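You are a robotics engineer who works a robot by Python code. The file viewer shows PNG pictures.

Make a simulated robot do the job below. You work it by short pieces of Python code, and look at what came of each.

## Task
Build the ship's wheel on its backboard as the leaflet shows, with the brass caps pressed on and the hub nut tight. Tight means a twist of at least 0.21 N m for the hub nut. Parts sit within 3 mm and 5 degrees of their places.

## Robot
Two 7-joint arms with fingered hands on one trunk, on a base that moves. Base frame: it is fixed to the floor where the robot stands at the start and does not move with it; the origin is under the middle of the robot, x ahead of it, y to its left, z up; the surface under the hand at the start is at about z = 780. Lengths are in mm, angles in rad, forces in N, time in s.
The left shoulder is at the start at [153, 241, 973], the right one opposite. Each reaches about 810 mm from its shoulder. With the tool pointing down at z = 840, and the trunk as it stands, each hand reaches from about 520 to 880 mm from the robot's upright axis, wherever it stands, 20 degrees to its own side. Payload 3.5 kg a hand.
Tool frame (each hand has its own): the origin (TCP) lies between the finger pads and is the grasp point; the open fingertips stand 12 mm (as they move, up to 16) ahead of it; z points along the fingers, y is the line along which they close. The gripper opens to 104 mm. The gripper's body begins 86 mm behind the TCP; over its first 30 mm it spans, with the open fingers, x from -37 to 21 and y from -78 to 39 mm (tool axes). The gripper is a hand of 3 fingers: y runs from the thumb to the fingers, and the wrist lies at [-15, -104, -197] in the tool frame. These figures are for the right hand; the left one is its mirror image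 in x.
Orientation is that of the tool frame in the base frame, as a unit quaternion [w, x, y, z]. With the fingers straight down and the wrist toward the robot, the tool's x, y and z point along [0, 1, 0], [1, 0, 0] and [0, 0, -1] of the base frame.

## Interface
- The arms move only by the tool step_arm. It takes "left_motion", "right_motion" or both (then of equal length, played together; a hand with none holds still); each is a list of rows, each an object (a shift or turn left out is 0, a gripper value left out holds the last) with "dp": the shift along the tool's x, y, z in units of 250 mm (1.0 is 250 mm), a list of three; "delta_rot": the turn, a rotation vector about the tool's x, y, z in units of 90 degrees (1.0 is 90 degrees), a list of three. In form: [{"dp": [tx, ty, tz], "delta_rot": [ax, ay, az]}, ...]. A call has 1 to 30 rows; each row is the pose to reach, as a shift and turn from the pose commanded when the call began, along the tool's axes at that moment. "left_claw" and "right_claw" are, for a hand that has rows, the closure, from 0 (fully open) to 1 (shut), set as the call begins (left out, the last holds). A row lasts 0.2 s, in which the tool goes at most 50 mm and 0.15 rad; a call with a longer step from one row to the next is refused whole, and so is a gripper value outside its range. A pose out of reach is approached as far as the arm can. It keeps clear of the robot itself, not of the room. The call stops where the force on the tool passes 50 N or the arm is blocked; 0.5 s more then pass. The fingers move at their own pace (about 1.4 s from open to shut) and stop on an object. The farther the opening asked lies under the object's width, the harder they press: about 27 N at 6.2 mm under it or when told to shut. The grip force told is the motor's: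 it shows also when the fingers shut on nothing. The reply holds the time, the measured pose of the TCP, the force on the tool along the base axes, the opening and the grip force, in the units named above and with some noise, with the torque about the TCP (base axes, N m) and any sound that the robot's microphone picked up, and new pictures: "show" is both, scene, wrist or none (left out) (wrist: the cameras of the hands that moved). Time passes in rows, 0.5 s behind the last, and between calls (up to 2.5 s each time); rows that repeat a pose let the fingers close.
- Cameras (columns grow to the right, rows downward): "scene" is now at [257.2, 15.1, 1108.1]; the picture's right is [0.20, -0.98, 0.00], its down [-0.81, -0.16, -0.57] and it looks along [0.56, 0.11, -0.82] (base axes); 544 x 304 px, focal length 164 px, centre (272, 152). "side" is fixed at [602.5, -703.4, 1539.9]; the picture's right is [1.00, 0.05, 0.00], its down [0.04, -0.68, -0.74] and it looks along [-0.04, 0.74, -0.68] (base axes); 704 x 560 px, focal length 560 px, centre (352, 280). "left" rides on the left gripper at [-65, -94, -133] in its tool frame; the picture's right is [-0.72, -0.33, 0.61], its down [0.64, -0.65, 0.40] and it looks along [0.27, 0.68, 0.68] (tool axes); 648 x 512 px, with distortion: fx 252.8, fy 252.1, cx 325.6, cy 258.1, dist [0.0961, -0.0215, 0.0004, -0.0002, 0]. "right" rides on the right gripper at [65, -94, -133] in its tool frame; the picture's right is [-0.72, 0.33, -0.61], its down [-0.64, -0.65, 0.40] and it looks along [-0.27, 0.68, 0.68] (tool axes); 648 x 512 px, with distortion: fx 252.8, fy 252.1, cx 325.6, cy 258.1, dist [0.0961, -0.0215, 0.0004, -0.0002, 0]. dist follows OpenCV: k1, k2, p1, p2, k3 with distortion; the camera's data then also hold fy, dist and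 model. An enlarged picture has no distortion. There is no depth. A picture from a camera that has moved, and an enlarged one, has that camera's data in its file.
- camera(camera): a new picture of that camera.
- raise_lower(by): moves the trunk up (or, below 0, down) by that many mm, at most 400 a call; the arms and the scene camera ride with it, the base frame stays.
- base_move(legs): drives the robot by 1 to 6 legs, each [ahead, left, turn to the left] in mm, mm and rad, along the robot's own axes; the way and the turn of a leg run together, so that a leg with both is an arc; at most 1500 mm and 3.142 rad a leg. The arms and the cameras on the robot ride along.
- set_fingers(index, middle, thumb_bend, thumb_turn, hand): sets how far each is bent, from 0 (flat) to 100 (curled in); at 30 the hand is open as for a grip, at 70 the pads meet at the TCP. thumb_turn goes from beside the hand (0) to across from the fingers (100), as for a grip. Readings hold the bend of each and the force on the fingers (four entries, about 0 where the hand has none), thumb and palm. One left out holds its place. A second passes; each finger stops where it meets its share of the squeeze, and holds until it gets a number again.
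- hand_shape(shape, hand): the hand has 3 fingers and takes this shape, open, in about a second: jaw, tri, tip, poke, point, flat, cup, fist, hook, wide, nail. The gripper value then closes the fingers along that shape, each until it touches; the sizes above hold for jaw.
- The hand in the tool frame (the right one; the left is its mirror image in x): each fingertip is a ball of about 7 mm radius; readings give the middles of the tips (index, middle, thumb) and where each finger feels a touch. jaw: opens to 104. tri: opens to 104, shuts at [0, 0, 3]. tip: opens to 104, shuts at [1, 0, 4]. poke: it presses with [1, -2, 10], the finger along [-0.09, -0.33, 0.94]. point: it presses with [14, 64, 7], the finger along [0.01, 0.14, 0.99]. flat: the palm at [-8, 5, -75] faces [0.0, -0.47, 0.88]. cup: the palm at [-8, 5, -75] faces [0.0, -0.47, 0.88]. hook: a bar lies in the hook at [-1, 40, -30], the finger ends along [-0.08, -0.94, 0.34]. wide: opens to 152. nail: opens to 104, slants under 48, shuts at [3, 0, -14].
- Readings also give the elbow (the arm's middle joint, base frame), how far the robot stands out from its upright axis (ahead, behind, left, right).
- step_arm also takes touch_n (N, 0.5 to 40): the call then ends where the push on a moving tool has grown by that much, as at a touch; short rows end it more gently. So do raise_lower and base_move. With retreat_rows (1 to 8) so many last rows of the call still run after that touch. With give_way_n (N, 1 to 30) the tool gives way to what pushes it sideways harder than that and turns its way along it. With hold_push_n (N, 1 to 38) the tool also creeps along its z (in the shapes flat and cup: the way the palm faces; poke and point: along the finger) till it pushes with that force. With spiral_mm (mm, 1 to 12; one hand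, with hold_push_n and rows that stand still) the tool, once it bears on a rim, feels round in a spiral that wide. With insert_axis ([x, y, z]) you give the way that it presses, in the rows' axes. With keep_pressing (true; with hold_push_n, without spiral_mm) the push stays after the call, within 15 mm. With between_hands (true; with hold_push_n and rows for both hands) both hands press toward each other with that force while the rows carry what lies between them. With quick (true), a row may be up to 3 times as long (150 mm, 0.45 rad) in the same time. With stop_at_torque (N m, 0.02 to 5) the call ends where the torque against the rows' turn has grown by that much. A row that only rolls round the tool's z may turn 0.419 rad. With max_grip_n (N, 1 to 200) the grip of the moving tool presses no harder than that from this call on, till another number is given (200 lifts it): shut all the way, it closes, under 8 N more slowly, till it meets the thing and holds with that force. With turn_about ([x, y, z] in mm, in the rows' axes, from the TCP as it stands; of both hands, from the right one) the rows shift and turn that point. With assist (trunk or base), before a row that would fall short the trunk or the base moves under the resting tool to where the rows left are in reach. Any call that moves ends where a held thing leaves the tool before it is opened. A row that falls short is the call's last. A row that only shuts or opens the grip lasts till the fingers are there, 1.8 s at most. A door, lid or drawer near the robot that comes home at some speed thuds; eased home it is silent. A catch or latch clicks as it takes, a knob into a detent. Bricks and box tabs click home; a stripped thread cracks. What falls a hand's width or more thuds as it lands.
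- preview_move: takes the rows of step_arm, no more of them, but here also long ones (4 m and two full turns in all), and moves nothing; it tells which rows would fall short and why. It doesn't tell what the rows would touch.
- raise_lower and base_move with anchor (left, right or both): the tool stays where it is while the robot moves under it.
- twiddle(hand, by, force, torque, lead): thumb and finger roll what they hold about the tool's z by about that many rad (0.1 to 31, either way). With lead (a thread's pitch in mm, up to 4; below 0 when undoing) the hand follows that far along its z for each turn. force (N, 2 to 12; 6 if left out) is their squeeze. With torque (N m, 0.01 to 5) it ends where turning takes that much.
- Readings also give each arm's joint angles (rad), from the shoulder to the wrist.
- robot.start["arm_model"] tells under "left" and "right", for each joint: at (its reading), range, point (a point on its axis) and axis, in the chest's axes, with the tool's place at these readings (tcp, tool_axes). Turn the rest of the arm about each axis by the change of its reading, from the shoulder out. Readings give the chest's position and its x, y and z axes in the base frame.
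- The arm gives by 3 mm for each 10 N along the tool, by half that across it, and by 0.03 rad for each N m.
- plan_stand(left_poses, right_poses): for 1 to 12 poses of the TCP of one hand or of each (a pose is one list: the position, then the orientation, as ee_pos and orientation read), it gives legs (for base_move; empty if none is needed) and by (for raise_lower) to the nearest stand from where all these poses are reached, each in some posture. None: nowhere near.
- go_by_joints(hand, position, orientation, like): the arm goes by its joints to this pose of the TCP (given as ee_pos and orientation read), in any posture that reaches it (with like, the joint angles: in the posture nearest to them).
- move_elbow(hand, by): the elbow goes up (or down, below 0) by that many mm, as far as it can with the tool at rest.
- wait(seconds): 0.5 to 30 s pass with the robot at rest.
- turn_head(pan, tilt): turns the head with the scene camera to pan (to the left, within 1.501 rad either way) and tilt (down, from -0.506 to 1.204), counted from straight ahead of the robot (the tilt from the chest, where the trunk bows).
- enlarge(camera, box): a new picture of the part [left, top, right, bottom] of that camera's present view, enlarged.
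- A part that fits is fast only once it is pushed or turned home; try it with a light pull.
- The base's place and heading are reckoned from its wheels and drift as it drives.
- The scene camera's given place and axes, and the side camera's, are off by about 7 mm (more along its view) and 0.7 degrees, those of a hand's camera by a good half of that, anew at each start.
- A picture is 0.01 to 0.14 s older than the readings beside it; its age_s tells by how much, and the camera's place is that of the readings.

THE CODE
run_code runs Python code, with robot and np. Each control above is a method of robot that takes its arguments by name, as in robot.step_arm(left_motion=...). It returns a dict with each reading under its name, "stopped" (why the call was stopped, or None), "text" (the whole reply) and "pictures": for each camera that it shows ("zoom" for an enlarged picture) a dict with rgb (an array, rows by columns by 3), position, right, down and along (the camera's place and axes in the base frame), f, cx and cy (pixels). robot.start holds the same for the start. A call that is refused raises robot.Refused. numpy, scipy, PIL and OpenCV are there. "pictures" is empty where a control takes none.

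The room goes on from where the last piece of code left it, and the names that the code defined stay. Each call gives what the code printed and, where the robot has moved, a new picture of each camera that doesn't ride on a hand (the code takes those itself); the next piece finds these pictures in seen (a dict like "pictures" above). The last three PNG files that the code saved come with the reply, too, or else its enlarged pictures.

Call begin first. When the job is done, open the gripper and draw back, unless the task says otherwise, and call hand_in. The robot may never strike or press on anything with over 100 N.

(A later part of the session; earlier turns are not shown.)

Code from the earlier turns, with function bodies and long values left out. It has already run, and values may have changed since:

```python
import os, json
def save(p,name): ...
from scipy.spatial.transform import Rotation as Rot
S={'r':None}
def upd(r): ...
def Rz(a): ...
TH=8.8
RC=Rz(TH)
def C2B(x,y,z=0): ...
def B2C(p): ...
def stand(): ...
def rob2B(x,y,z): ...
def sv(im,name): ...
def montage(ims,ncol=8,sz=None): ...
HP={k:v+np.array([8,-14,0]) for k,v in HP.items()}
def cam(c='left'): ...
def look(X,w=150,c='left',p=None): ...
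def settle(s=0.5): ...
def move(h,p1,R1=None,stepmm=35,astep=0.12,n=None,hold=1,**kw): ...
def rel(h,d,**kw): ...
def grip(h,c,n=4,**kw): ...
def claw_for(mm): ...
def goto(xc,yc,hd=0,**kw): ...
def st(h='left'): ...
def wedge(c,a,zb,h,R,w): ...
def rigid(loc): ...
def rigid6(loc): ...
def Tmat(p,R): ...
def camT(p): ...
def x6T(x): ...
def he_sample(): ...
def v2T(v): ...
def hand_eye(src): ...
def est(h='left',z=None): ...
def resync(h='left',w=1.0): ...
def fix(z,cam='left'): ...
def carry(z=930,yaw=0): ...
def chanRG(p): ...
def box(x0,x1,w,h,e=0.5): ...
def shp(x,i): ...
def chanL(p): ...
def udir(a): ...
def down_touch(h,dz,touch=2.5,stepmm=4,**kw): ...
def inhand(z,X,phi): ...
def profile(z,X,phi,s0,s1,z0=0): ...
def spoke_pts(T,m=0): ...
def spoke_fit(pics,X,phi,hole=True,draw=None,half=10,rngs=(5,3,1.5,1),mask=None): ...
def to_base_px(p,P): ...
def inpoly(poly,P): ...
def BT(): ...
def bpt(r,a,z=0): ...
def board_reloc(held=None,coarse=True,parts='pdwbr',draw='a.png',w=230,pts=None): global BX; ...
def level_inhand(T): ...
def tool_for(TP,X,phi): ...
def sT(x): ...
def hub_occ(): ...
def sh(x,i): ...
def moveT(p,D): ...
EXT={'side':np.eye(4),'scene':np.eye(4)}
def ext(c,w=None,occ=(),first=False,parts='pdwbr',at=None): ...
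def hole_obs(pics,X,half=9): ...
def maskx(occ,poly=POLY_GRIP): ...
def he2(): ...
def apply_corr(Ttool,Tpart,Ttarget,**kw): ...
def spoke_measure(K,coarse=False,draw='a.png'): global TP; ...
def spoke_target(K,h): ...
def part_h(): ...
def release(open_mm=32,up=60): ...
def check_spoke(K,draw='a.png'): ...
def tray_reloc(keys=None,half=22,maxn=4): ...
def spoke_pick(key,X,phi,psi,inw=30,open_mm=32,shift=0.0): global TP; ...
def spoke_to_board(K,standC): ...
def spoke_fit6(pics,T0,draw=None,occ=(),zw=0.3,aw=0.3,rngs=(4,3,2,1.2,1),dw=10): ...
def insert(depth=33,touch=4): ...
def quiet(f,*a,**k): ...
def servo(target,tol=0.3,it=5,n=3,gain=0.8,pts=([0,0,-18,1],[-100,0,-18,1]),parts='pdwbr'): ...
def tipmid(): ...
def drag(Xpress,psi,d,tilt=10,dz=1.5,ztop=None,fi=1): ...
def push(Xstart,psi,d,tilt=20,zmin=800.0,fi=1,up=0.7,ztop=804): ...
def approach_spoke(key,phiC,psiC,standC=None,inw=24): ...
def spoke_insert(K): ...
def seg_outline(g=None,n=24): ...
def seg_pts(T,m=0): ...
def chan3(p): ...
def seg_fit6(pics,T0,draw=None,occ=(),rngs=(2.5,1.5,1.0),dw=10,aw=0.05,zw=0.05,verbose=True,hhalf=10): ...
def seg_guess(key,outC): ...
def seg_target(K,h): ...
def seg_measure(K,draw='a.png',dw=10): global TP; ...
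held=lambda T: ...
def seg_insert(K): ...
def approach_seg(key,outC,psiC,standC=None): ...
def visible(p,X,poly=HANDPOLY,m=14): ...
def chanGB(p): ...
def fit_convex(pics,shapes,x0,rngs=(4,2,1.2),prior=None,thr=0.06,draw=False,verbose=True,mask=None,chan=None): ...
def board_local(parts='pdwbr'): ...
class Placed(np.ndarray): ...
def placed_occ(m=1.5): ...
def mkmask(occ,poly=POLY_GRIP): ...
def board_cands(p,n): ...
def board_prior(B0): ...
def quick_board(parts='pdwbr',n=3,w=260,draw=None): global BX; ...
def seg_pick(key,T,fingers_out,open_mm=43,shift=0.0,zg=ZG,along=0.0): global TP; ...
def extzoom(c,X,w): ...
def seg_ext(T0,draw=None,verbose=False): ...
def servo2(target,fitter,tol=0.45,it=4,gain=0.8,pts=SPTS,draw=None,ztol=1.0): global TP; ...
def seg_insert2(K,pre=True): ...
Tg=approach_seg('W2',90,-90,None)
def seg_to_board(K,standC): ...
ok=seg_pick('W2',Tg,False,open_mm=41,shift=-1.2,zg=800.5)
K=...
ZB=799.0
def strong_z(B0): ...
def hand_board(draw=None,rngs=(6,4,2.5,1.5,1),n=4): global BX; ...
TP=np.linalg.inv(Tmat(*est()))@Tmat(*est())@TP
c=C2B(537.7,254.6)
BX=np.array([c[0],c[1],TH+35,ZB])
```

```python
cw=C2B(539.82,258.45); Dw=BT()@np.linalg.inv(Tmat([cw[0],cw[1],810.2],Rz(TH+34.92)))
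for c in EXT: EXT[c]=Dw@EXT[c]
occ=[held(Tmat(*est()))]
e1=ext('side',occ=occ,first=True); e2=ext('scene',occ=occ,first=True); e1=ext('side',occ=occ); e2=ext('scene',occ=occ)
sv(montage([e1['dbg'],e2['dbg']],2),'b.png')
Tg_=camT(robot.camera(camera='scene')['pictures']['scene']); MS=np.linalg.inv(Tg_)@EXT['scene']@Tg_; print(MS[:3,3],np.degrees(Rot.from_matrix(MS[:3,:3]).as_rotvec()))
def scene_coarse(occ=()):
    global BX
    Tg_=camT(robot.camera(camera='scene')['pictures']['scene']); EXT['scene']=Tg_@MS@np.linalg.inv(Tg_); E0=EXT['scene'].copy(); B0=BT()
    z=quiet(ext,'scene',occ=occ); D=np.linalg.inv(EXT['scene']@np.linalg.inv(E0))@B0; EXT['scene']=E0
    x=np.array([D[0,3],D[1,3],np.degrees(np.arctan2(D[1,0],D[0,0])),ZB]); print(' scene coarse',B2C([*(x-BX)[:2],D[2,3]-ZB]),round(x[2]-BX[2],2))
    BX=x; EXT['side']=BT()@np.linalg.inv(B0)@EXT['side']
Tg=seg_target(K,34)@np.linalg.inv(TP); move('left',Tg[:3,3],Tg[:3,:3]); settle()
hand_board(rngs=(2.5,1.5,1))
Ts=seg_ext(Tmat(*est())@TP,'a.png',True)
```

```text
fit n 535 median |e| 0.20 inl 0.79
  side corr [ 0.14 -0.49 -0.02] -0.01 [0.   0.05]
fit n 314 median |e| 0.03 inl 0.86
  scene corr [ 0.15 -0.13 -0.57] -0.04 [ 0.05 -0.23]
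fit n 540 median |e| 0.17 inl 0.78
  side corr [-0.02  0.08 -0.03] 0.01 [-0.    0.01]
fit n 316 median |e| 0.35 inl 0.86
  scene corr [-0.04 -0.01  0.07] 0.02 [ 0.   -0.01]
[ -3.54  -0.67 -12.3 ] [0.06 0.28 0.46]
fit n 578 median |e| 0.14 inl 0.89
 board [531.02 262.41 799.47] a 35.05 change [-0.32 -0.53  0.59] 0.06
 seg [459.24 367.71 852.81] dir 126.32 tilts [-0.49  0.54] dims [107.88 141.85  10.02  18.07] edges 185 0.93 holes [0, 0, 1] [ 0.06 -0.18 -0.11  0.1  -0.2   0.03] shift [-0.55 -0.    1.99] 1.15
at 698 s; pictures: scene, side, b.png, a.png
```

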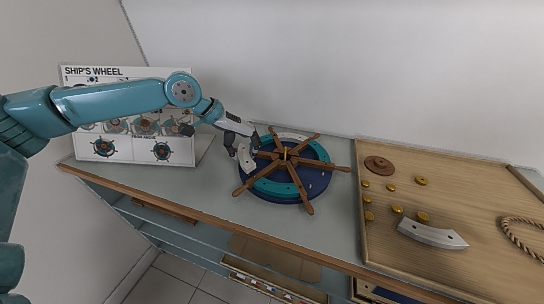

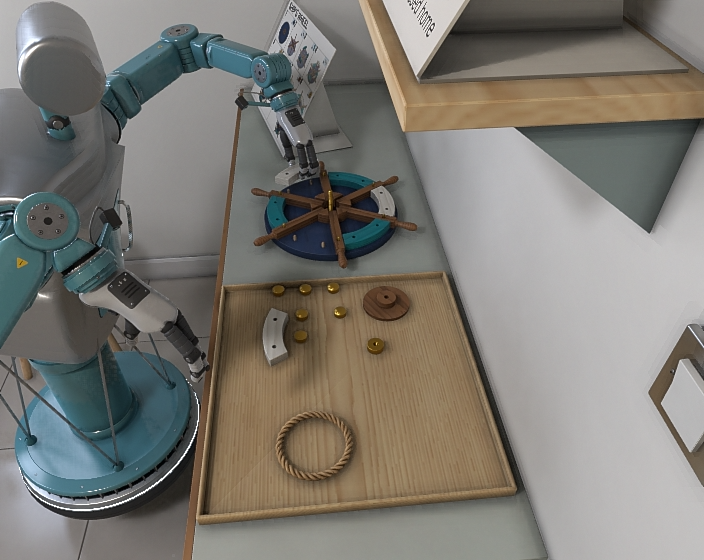

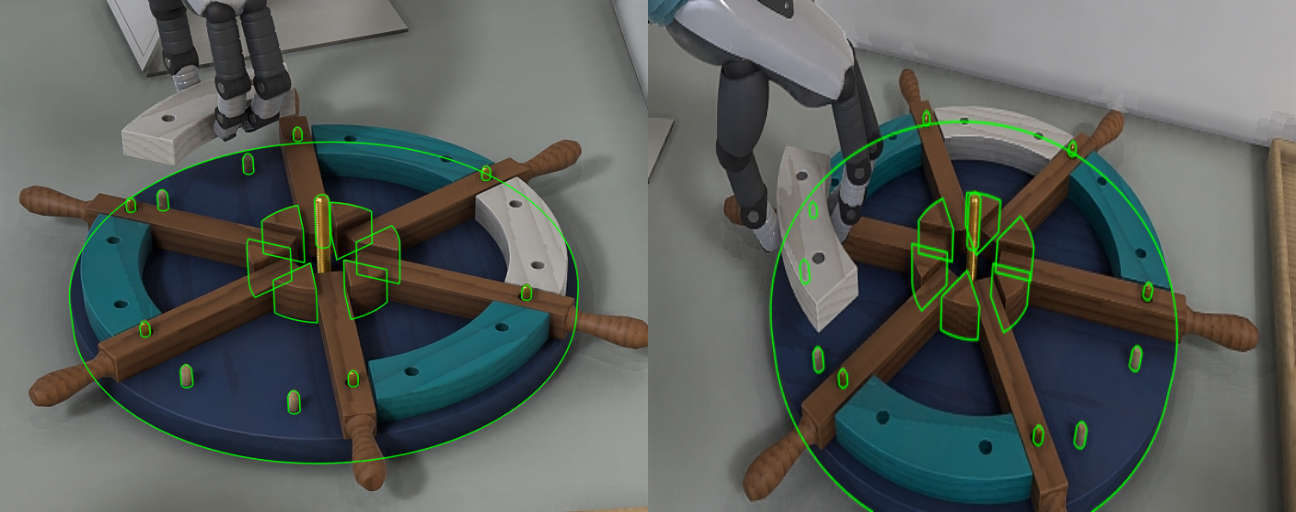

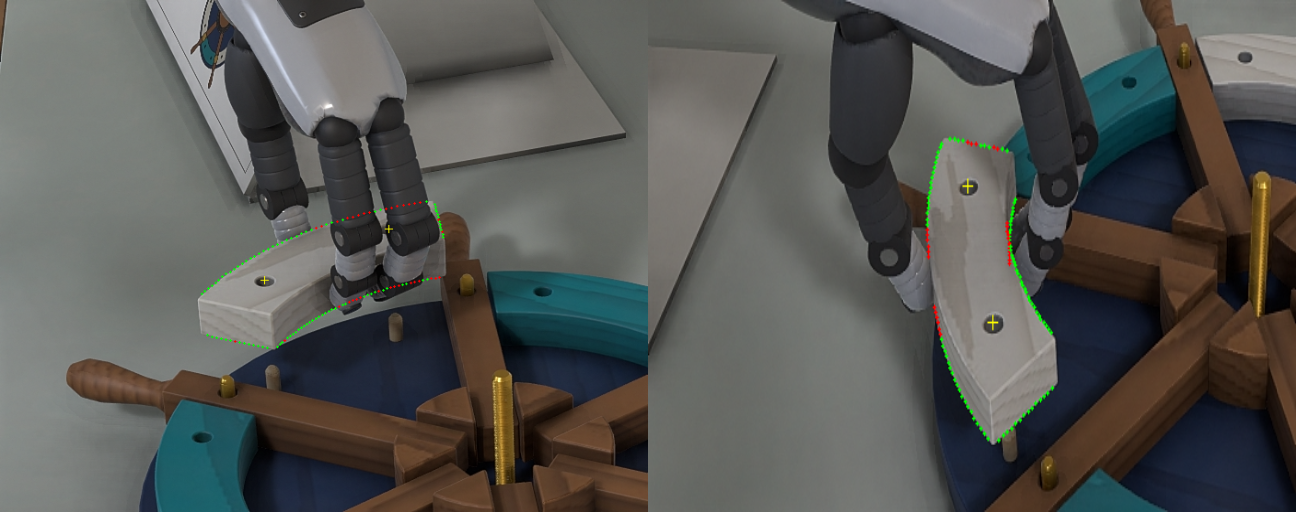

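```python
Tt,Ts=seg_measure(K)
ok=seg_insert(K); print(ok)
if ok:
    os.replace('a.png','c.png')
    Tg=approach_seg('W3',180,0,(-130,-290))
```

```text
fit n 608 median |e| 0.16 inl 0.89
 board [530.97 262.74 799.86] a 35.01 change [-0.05  0.33  0.39] -0.04
fit n 511 median |e| 0.20 inl 0.80
  side corr [-0.04  0.41  0.29] -0.05 [ 0.01 -0.01]
fit n 296 median |e| 0.18 inl 0.87
  scene corr [-0.07  0.32  0.46] -0.04 [-0.   -0.01]
 seg [459.09 368.09 853.16] dir 126.35 tilts [-0.77  0.38] dims [107.87 141.85  10.01  18.09] edges 242 0.85 holes [0, 0, 0, 1] [-0.39  0.06 -0.05  0.05 -0.18  0.37 -0.11  0.04] shift [-0.7   0.31  2.16] 1.19
 hole mouths off (radial,lateral,height) [array([ 2.01, -1.56, 35.46]), array([ 3.53, -1.54, 35.03])] TP [-2.49 -1.66 -7.16]
  err [ 2.05 -1.6  13.52  3.56 -1.58 13.09]
  err [0.62 0.42 2.48 1.03 0.42 2.42]
  err [ 0.24 -0.77  0.78  0.1  -0.77  0.61]
  err [ 0.67 -0.93  2.22  0.22 -0.93  2.16]
  err [-0.24  0.11  0.98 -0.15  0.11  0.97]
  err [-0.3   0.07  1.07 -0.2   0.07  1.07]
OFF by [0.11 4.22 0.63] 0.5 deg
.93, 1.204]
right_elbow: [100.7, -398.6, 996.6]
left joints allow a turn about the tool's z of: [2.793, -2.967]
trunk travel left (down, up): [-99.0, 655.0]
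robot x, y, heading: [-112.8, 115.5, 0.157]
stands out: [606.0, 240.0, 570.0, 609.0]
chest position: [7.2, 137.0, 1006.2]
chest axes: [[0.929, 0.1484, -0.3389], [-0.1577, 0.9875, -0.0001], [0.3347, 0.0535, 0.9408]]
head pan, tilt: [0.353, 0.7]
  err [ 0.82 -0.31 -0.06  0.91 -0.31 -0.07]
  err [-0.24  0.07 -0.12 -0.68  0.07 -0.21]
  err [-0.3  -0.03 -0.45 -0.19 -0.03 -0.4 ]
fit n 543 median |e| 0.16 inl 0.90
 board [530.4  263.04 799.23] a 34.91 change [ 0.06  0.5  -0.28] -0.05
fit n 432 median |e| 0.21 inl 0.78
  side corr [-0.75 -0.04 -0.62] 0.02 [0.21 0.04]
fit n 283 median |e| 0.35 inl 0.84
  scene corr [-0.77  0.1   0.05] -0.09 [-0.11 -0.  ]
 seg [458.86 365.02 825.55] dir 125.33 tilts [ 0.44 -0.79] dims [107.85 141.87   9.98  18.12] edges 213 0.83 holes [0, 0, 0, 1] [ 0.1   0.24  0.02 -0.06  0.4   1.05 -0.    0.33] shift [-0.15 -0.32 -0.29] 0.3
 hole mouths off (radial,lateral,height) [array([-0.81,  0.01,  7.91]), array([-0.33,  0.02,  8.81])] TP [-2.64 -1.78 -6.87]
left C [463.26 365.43 818.9 ] yaw -56.1 z-axis [ 0.01 -0.   -1.  ] F [-0.05 -0.3  -0.6 ] T [0.04, -0.01, -0.02] open 29.1 grip 15.6 ff [10.1, 6.1, 0.1, 0.0, 16.2, 0.1] q [2.136, 1.126, -1.791, 1.925, 1.799, -0.878, -0.257]
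STOPPED: stopped in row 6 (left hand): the force on the tool changed by as much as was asked; the commanded pose now lies on the row's line, as far along as the tool got
left C [462.96 365.48 810.6 ] yaw -56.1 z-axis [ 0.01 -0.   -1.  ] F [ 0.53 -0.49  0.  ] T [-0.01, 0.0, -0.01] open 29.3 grip 15.9 ff [10.0, 6.1, 0.1, 0.0, 16.6, 0.0] q [2.115, 1.124, -1.792, 1.925, 1.785, -0.86, -0.258]
bottom above board 0.3465208438457239
True
stand C [-132.93 -288.66] 0.37
left C [ 410.5 -110.7  873.4] yaw 0.3 z-axis [ 0.01  0.   -1.  ] F [-0.59 -1.22  0.1 ] T [-0.01, 0.02, 0.02] open 42.5 grip 0.1 ff [0.1, 0.0, 0.1, 0.1, 0.0, 0.0] q [2.358, 0.859, -1.808, 2.22, 1.213, -1.346, 1.415]
  W3b [0.39 5.52] 3.81 0.78 0.04
reloc [0.39 5.52 0.  ] turn 0.0 res 0.0
 seg [ 409.64 -104.83  803.5 ] dir -179.3 tilts [-0.  0.] dims [107.83 141.87   9.98  18.11] edges 92 0.98 holes [0] [ 0.09 -0.13] shift [-0.75 -0.71  0.  ] 0.89
at 723 s; pictures: scene, side, c.png, a.png, b.png
```

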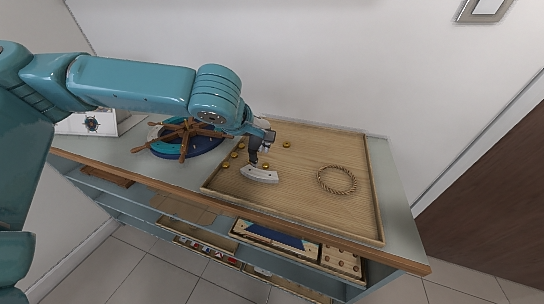

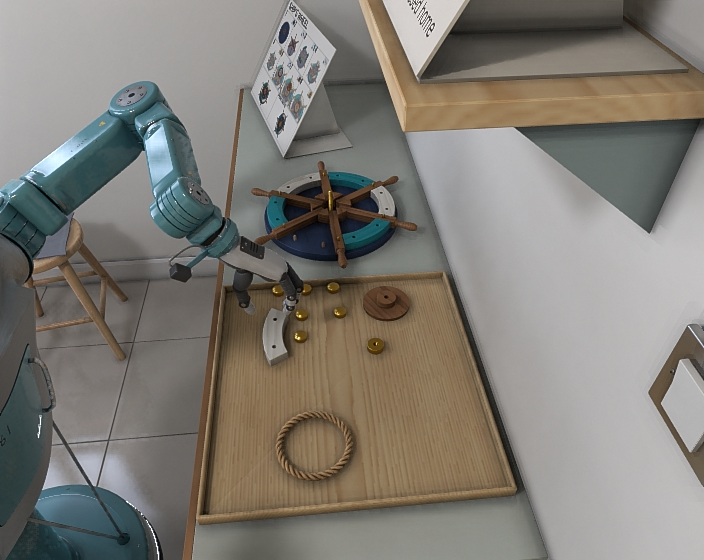

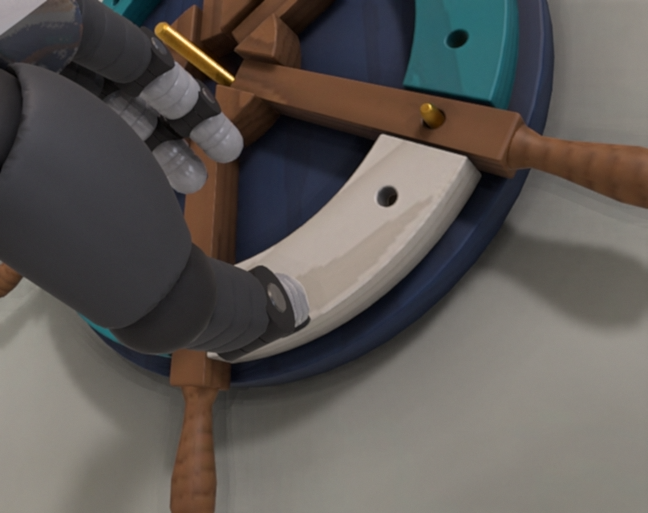

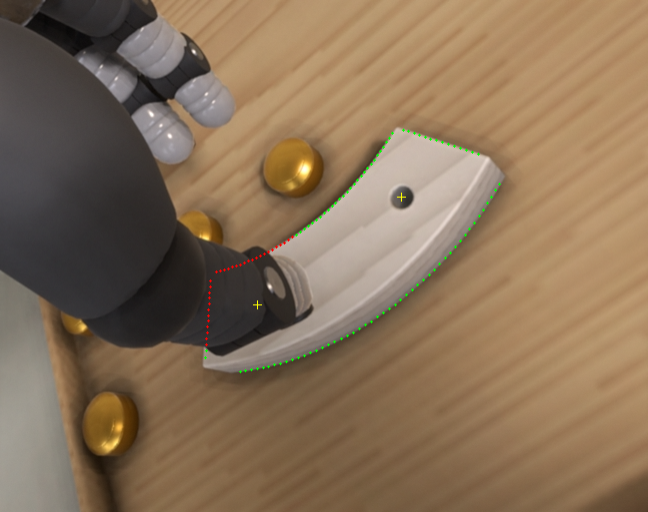

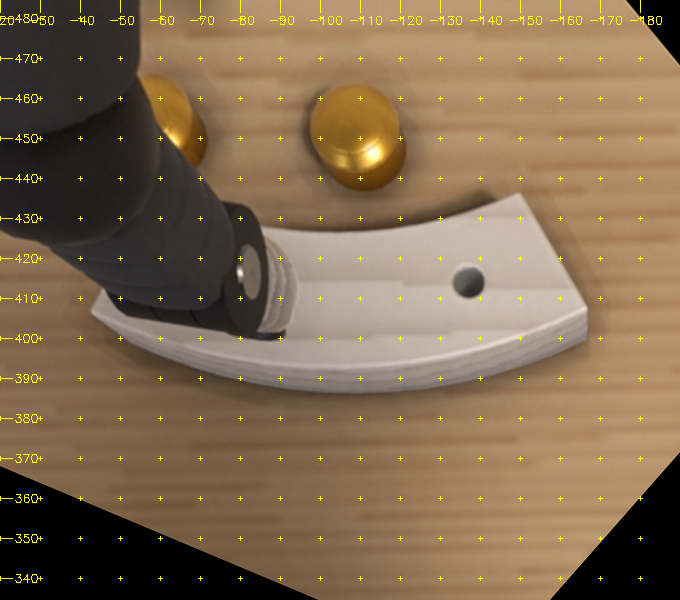

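```python
upd(robot.hand_shape(shape='point',hand='left')); settle(1.5)
push(C2B(435,-104.5),TH,RC@[-16,0,0],zmin=801,tilt=0,up=0.3,fi=0)
for k in('W3a','W3b'): HP[k]=HP[k]+RC@[-14,0,0]
rel('left',[0,0,20]); upd(robot.hand_shape(shape='jaw',hand='left')); grip('left',claw_for(43),n=6)
Tg=approach_seg('W3',180,0,None)
```

```text
down: tip [ 434.53 -105.91  800.17] None [0.0, 0.0, 0.0, 0.1, 0.1, 0.0]
 pushed: tip [ 419.74 -106.27  801.16] None [0.1, 0.0, 0.0, 0.0, 0.0, 0.1] [-0.2   0.03  0.7 ]
left C [ 394.75 -105.23  872.9 ] yaw -0.1 z-axis [-0.01 -0.   -1.  ] F [ 0.4  -0.06 -0.3 ] T [0.01, -0.01, -0.07] open 43.5 grip 0.0 ff [0.1, 0.0, 0.1, 0.0, 0.0, 0.0] q [2.342, 0.901, -1.784, 2.269, 1.222, -1.365, 1.414]
  W3b [-1.33 -0.39] 3.78 0.84 0.07
reloc [-1.33 -0.39  0.  ] turn 0.0 res 0.0
 seg [ 394.62 -105.14  803.5 ] dir -179.71 tilts [-0.  0.] dims [107.84 141.86   9.99  18.1 ] edges 92 1.0 holes [0] [ 0.08 -0.08] shift [-0.44 -0.63  0.  ] 0.48
at 739 s; pictures: scene, side, a.png, b.png
```

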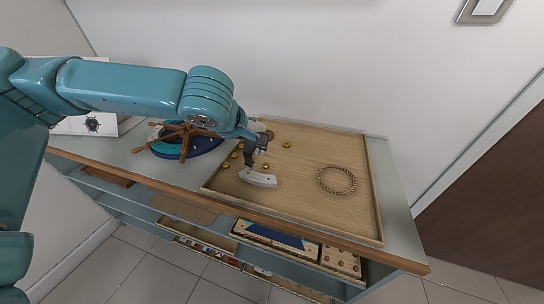

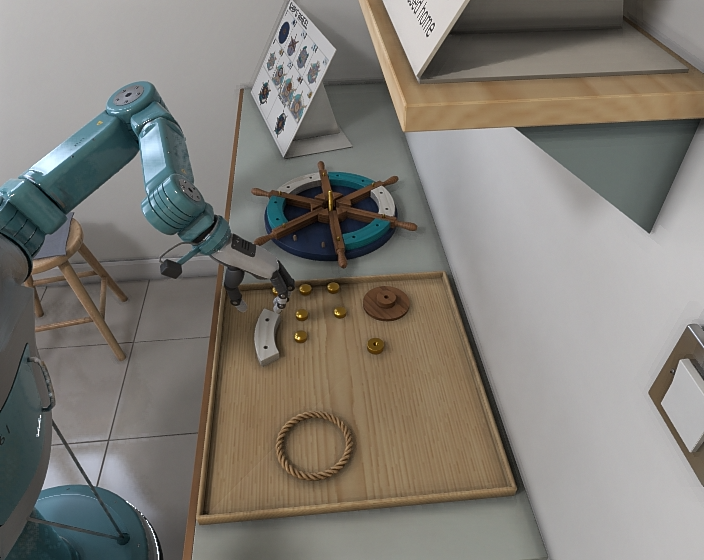

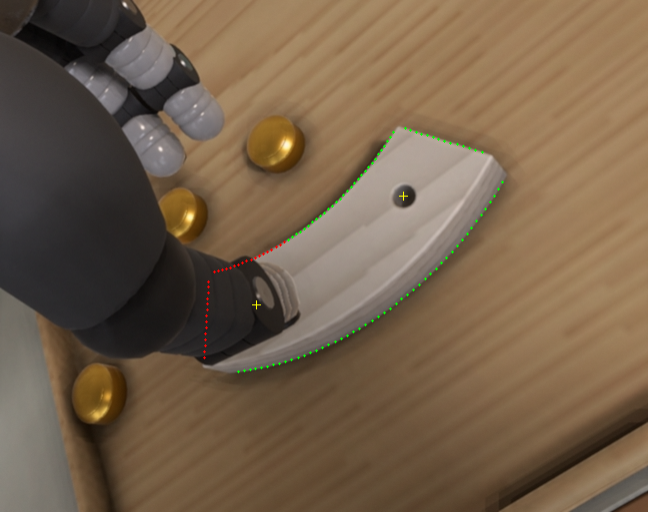

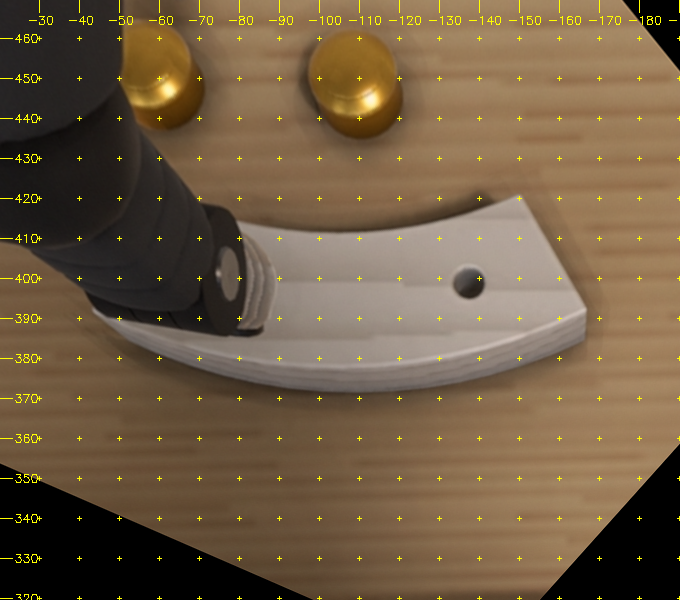

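```python
import inspect
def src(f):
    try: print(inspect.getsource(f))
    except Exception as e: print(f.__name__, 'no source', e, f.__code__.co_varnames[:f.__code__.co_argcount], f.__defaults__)
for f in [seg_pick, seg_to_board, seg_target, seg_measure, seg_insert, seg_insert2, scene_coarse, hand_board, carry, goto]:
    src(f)
st()
```

```text
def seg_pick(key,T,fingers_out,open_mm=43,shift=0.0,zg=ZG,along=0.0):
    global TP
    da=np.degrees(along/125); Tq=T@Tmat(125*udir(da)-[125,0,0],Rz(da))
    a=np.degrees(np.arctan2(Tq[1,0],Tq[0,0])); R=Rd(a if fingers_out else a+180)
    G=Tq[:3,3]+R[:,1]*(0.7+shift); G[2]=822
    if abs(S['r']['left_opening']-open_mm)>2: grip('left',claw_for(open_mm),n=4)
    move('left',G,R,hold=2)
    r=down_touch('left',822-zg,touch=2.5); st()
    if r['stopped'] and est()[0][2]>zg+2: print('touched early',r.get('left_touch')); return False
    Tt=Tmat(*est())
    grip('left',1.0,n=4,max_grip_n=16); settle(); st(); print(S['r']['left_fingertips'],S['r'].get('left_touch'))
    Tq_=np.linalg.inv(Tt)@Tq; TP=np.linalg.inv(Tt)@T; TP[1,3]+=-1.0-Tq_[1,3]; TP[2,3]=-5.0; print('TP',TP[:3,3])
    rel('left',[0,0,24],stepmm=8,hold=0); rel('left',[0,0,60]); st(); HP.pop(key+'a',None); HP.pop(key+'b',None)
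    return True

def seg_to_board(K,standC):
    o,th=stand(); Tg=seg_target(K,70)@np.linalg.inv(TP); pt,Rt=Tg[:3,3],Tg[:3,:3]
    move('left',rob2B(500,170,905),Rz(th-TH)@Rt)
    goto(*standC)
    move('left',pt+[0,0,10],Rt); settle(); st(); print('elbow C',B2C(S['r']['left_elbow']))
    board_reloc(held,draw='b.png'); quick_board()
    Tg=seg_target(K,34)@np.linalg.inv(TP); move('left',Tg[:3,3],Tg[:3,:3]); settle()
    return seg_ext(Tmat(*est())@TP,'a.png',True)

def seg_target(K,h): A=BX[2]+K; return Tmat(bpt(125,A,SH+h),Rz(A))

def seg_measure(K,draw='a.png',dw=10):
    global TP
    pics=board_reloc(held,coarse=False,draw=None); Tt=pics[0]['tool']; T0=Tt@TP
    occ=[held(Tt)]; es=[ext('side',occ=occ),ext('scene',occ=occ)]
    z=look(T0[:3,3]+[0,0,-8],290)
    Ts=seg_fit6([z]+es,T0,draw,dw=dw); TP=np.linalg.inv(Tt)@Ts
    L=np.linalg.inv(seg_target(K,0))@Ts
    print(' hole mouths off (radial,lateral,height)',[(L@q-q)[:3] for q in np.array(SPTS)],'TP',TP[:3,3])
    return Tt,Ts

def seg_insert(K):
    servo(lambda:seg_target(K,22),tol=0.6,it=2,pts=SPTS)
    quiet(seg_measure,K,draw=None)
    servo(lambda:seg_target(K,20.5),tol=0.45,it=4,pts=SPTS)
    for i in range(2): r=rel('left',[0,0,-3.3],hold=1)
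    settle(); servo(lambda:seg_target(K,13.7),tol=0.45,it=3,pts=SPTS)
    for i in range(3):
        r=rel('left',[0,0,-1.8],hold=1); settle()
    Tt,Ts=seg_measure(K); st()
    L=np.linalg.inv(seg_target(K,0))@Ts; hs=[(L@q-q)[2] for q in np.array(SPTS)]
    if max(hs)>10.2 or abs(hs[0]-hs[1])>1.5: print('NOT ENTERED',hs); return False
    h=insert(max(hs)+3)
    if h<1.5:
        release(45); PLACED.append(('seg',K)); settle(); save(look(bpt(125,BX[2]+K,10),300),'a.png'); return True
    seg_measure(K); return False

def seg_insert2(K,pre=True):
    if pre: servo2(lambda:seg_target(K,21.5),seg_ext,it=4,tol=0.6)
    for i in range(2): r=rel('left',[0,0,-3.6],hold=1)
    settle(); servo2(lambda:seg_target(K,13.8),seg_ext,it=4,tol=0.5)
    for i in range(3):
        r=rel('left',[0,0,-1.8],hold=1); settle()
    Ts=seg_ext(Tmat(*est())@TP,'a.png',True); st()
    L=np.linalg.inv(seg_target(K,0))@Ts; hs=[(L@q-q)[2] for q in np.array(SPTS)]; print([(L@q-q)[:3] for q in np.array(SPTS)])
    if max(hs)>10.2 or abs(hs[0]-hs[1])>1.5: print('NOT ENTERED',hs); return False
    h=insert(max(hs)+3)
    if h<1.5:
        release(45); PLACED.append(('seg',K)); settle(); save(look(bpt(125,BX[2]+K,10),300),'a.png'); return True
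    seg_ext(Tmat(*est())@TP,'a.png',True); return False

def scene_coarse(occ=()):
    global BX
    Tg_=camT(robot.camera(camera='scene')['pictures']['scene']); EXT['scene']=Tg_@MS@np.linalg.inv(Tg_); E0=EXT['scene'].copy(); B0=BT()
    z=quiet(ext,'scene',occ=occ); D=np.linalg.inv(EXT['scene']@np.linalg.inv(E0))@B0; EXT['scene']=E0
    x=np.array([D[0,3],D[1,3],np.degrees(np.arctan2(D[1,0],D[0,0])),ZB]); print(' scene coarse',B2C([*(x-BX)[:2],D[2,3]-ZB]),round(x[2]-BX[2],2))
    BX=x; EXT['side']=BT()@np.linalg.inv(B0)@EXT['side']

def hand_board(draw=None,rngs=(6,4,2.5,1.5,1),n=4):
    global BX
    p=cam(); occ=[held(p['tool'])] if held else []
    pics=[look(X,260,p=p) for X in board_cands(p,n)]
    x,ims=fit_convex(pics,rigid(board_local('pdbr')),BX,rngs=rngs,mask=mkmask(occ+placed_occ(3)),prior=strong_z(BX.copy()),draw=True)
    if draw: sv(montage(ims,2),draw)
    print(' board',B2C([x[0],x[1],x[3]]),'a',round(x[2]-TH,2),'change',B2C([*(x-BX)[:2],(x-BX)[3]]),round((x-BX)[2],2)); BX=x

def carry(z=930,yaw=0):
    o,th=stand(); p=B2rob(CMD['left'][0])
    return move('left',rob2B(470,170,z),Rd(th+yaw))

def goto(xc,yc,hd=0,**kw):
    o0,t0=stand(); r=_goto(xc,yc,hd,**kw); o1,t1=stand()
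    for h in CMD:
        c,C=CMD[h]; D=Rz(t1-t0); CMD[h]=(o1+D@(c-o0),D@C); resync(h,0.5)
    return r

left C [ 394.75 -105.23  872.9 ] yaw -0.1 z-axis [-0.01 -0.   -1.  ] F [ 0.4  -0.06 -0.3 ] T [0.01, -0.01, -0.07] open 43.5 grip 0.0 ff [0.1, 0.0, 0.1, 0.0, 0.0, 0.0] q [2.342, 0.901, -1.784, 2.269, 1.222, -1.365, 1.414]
at 739 s; pictures: none, as the robot has not moved
```

```python
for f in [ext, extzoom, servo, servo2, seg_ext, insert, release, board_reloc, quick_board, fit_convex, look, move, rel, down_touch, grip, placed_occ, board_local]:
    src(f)
print(B2C(Tg[:3,3]))
```

```text
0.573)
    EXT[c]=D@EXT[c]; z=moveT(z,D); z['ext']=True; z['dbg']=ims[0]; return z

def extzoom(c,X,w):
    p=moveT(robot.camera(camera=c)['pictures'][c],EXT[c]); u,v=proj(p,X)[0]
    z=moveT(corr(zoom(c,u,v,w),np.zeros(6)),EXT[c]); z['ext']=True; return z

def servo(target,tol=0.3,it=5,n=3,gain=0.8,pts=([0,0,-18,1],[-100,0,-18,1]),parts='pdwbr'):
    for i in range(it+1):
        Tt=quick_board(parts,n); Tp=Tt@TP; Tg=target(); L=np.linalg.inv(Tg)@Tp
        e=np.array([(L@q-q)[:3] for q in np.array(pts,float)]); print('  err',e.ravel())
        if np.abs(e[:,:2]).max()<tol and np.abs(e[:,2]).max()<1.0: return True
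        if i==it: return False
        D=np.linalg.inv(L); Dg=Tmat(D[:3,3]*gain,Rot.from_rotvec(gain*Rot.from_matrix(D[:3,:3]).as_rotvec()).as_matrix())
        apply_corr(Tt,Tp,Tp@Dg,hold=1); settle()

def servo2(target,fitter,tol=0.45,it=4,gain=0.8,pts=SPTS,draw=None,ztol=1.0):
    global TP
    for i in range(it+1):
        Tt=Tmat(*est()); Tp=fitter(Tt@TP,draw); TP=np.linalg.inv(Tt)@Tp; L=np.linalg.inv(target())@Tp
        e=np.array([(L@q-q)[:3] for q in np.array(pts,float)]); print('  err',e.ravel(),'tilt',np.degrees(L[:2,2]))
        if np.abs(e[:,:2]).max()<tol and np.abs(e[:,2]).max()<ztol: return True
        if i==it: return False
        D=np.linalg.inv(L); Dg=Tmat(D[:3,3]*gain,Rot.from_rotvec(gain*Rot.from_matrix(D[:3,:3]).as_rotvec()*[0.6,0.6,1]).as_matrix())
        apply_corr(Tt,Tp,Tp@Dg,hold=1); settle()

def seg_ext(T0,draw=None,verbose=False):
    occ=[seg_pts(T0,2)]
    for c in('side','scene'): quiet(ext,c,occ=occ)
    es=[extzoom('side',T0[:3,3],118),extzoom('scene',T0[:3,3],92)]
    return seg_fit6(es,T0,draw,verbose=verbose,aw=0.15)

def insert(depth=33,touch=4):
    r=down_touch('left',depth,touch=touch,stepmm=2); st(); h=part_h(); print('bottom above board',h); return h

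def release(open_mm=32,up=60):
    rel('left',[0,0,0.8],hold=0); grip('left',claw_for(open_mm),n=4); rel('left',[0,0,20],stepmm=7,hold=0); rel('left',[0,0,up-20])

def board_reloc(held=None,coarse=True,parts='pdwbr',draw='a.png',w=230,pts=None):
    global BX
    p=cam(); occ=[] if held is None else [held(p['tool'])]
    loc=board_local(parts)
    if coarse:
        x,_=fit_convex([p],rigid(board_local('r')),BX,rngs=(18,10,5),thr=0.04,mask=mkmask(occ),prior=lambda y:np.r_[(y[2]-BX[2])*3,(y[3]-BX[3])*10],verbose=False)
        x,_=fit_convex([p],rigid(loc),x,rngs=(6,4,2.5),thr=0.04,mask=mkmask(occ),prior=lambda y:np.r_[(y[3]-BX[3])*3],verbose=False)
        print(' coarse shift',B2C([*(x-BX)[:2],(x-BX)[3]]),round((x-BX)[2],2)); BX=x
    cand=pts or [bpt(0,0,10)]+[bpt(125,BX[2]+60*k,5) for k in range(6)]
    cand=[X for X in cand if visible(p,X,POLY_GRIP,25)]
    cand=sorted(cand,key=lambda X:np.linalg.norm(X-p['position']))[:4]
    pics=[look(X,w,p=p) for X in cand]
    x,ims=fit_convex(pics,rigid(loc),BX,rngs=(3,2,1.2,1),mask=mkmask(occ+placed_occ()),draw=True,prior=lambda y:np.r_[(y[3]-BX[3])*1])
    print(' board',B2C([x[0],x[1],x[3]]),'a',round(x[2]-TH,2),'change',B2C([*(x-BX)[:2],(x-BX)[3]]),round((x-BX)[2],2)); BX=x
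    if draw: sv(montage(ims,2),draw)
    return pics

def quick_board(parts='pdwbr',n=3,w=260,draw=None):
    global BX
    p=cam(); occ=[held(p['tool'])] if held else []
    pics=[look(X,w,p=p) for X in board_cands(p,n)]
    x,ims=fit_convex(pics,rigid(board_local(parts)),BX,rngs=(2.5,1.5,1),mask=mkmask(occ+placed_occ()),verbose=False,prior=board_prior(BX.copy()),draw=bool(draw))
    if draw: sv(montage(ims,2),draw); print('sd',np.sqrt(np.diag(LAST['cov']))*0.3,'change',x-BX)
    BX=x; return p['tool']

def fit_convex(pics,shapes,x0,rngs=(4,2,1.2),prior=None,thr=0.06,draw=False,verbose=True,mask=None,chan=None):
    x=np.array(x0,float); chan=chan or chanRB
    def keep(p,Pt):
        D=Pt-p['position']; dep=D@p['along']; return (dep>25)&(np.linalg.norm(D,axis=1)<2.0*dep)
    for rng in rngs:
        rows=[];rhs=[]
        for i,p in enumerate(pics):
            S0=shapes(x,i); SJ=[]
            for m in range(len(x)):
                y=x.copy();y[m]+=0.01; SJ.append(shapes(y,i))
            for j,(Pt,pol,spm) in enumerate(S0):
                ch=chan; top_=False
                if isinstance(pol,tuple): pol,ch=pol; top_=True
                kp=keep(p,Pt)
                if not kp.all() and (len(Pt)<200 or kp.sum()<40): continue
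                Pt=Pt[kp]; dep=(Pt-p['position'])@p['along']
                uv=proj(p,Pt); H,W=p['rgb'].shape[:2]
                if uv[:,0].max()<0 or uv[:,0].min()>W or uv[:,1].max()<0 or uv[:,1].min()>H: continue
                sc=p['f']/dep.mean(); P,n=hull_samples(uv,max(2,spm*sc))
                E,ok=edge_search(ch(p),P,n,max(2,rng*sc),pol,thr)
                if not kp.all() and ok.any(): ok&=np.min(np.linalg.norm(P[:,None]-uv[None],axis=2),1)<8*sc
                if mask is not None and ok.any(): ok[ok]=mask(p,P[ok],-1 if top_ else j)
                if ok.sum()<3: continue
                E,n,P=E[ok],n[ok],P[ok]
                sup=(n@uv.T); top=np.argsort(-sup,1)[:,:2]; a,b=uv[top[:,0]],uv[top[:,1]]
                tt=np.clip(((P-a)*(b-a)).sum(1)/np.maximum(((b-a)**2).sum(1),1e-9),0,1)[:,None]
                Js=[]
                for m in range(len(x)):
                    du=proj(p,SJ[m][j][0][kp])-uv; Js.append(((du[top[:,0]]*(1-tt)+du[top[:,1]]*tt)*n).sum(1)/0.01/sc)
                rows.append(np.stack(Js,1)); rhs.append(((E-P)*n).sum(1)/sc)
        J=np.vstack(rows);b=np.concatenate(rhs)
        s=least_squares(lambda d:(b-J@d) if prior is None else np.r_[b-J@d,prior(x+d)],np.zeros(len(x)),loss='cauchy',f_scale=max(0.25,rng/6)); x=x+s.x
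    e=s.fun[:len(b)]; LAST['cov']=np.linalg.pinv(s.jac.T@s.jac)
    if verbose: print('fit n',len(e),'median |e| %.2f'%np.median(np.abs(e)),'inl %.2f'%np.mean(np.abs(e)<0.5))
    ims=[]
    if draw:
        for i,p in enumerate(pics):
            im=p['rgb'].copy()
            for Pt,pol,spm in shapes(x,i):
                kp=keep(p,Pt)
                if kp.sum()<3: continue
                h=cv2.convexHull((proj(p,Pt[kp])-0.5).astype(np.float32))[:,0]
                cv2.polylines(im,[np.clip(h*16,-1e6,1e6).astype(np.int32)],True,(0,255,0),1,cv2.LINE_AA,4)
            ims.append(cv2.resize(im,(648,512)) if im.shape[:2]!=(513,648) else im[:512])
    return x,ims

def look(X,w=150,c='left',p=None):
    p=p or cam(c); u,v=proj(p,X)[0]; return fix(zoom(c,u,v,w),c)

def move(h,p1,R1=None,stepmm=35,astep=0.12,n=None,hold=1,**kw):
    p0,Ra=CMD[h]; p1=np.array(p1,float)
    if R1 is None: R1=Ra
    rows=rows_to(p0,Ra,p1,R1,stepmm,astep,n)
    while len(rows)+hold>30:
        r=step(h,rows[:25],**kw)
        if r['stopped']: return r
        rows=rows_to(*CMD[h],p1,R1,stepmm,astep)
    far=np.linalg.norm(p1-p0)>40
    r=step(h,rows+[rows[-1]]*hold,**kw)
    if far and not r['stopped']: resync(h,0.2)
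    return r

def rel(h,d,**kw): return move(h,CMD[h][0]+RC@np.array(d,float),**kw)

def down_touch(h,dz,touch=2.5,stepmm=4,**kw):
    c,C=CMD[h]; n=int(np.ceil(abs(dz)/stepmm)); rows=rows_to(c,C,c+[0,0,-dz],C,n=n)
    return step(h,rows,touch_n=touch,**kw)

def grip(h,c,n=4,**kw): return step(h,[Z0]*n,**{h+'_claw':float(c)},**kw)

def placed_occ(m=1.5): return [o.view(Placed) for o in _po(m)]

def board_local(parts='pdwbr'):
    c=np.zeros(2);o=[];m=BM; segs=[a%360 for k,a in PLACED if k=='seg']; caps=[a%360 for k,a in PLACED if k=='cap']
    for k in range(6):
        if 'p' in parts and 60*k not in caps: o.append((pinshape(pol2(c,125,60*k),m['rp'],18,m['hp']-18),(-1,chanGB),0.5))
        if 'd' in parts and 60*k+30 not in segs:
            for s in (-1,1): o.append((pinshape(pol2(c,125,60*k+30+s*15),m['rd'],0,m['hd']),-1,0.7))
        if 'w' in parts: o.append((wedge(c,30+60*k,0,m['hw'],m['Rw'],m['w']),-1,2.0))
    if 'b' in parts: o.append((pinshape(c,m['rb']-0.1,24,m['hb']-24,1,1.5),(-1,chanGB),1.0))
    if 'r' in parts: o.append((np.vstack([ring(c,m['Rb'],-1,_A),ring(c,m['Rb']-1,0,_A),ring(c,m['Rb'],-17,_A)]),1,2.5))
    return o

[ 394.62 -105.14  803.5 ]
at 739 s; pictures: none, as the robot has not moved
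```

```python
ok=seg_pick('W3',Tg,False,open_mm=42); print(ok)
p=cam(); save(p,'a.png')
```

```text
left C [ 395.36 -105.83  798.9 ] yaw 0.1 z-axis [-0.01 -0.   -1.  ] F [-0.11  0.62 -0.2 ] T [0.0, 0.02, 0.03] open 43.5 grip 0.0 ff [0.1, 0.0, 0.0, 0.0, 0.0, 0.1] q [2.246, 0.881, -1.951, 2.309, 0.984, -1.269, 1.553]
left C [ 395.36 -105.83  798.8 ] yaw 0.1 z-axis [-0.01 -0.   -1.  ] F [ 0.59  0.52 -0.6 ] T [-0.01, -0.02, 0.0] open 30.8 grip 16.2 ff [8.8, 5.7, 0.0, 0.0, 14.5, 0.0] q [2.246, 0.881, -1.951, 2.309, 0.984, -1.269, 1.553]
[[-6.2, 20.7, 3.5], [11.4, 22.4, 4.6], [-0.6, -22.0, 3.2]] [[-6.6, 17.6, 3.5], [11.1, 16.9, 4.6], [-0.4, -17.7, 3.5]]
TP [ 0.82 -1.   -5.  ]
left C [ 394.53 -106.61  883.  ] yaw -0.2 z-axis [-0.01 -0.   -1.  ] F [ 0.84 -0.43  0.2 ] T [-0.02, 0.03, -0.02] open 30.9 grip 16.1 ff [8.8, 5.8, 0.0, 0.0, 14.5, 0.0] q [2.4, 0.892, -1.799, 2.264, 1.267, -1.361, 1.408]
True
at 746 s; pictures: scene, side, a.png
```

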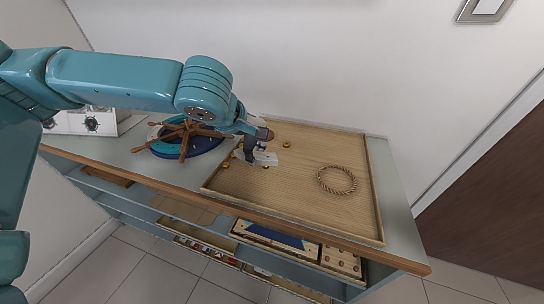

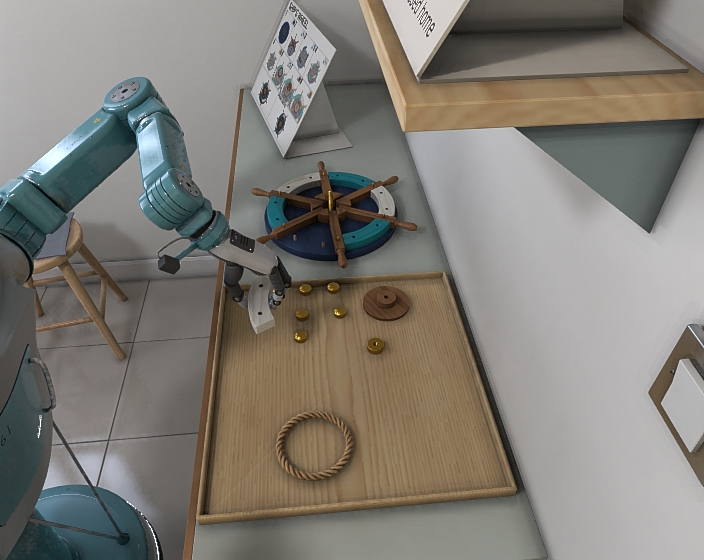

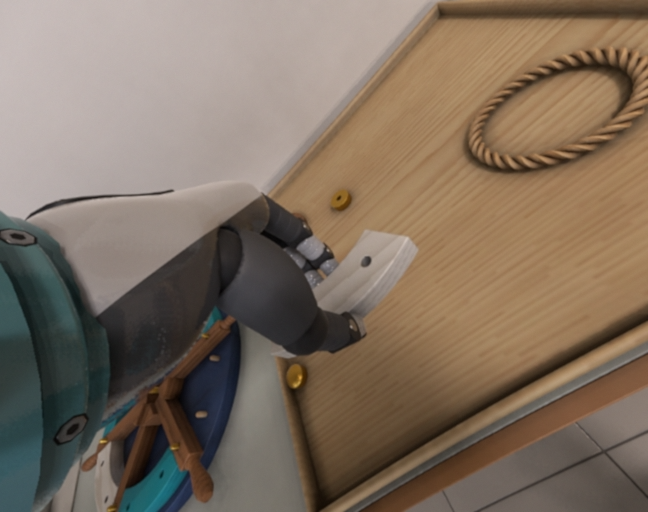

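```python
K=210
o,th=stand(); Tg=seg_target(K,70)@np.linalg.inv(TP); pt,Rt=Tg[:3,3],Tg[:3,:3]
print(B2C(pt), np.degrees(np.arctan2(Rt[1,1],Rt[0,1]))-TH)
move('left',rob2B(500,170,905),Rz(th-TH)@Rt)
goto(-90,-60)
move('left',pt+[0,0,10],Rt); settle(); st(); print('elbow C',B2C(S['r']['left_elbow']))
B0=BX.copy()
hand_board('a.png',rngs=(10,8,6,4,2.5,1.5,1))
```

```text
[478.55 150.35 882.22] 64.68231451199267
stand C [-86.61 -54.19] 0.31
left C [477.59 149.49 893.8 ] yaw 64.6 z-axis [-0.   -0.01 -1.  ] F [-0.49  0.08  0.4 ] T [0.0, 0.03, 0.0] open 30.0 grip 16.4 ff [9.1, 5.0, 0.0, 0.1, 14.1, 0.1] q [2.494, 0.487, -1.99, 1.836, 1.571, -1.777, 2.316]
elbow C [ 292.45  304.65 1145.5 ]
fit n 474 median |e| 0.20 inl 0.86
 board [530.74 260.65 799.34] a 35.03 change [ 0.34 -2.38  0.11] 0.12
at 753 s; pictures: scene, side, a.png
```

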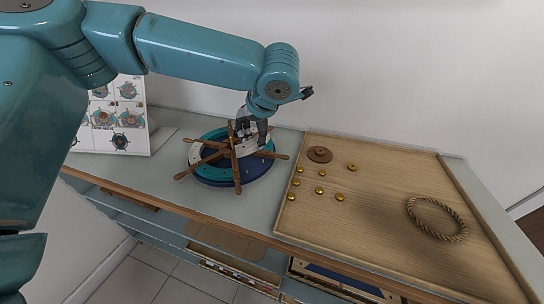

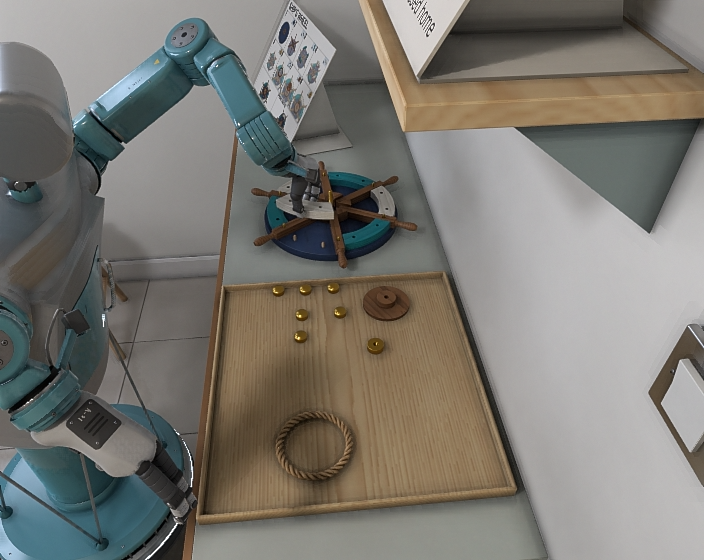

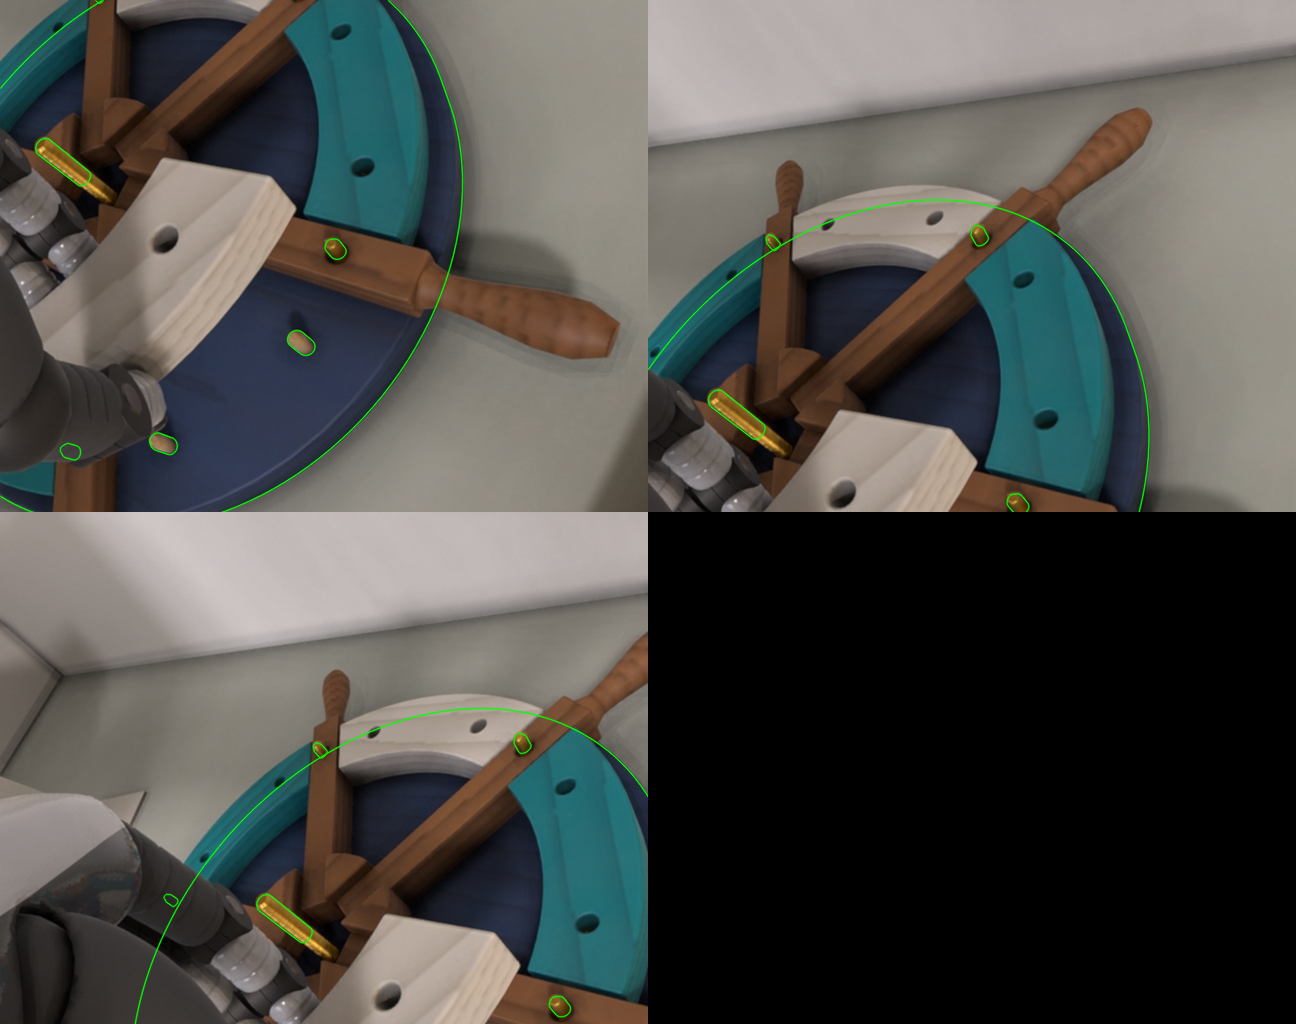

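```python
Tg=seg_target(K,34)@np.linalg.inv(TP); move('left',Tg[:3,3],Tg[:3,:3]); settle()
occ=[held(Tmat(*est()))]
for c in ('side','scene'): ext(c,occ=occ,first=True)
Tt,Ts=seg_measure(K)
```

```text
fit n 373 median |e| 0.25 inl 0.73
  side corr [ 0.36 -2.91  1.03] 0.08 [-0.23 -0.04]
fit n 273 median |e| 0.03 inl 0.81
  scene corr [ 2.36 -0.66  0.76] 0.21 [ 0.22 -0.08]
fit n 311 median |e| 0.16 inl 0.94
 board [531.16 259.13 799.31] a 35.0 change [ 0.42 -1.52 -0.02] -0.03
fit n 378 median |e| 0.20 inl 0.73
  side corr [ 0.42 -1.44 -0.02] -0.02 [-0.02 -0.01]
fit n 307 median |e| 0.02 inl 0.80
  scene corr [ 0.38 -1.64 -0.01] -0.01 [-0.01 -0.  ]
 seg [477.25 143.18 854.1 ] dir -114.58 tilts [-1.05 -0.27] dims [107.86 141.85   9.99  18.1 ] edges 255 0.96 holes [0, 0, 1] [-0.2  -0.18 -0.05  0.18  0.1   0.08] shift [-0.42 -1.51  2.22] 0.54
 hole mouths off (radial,lateral,height) [array([ 2.96,  0.04, 36.56]), array([ 3.43,  0.04, 36.86])] TP [ 0.54 -2.57 -7.2 ]
at 754 s; pictures: scene, side, a.png
```

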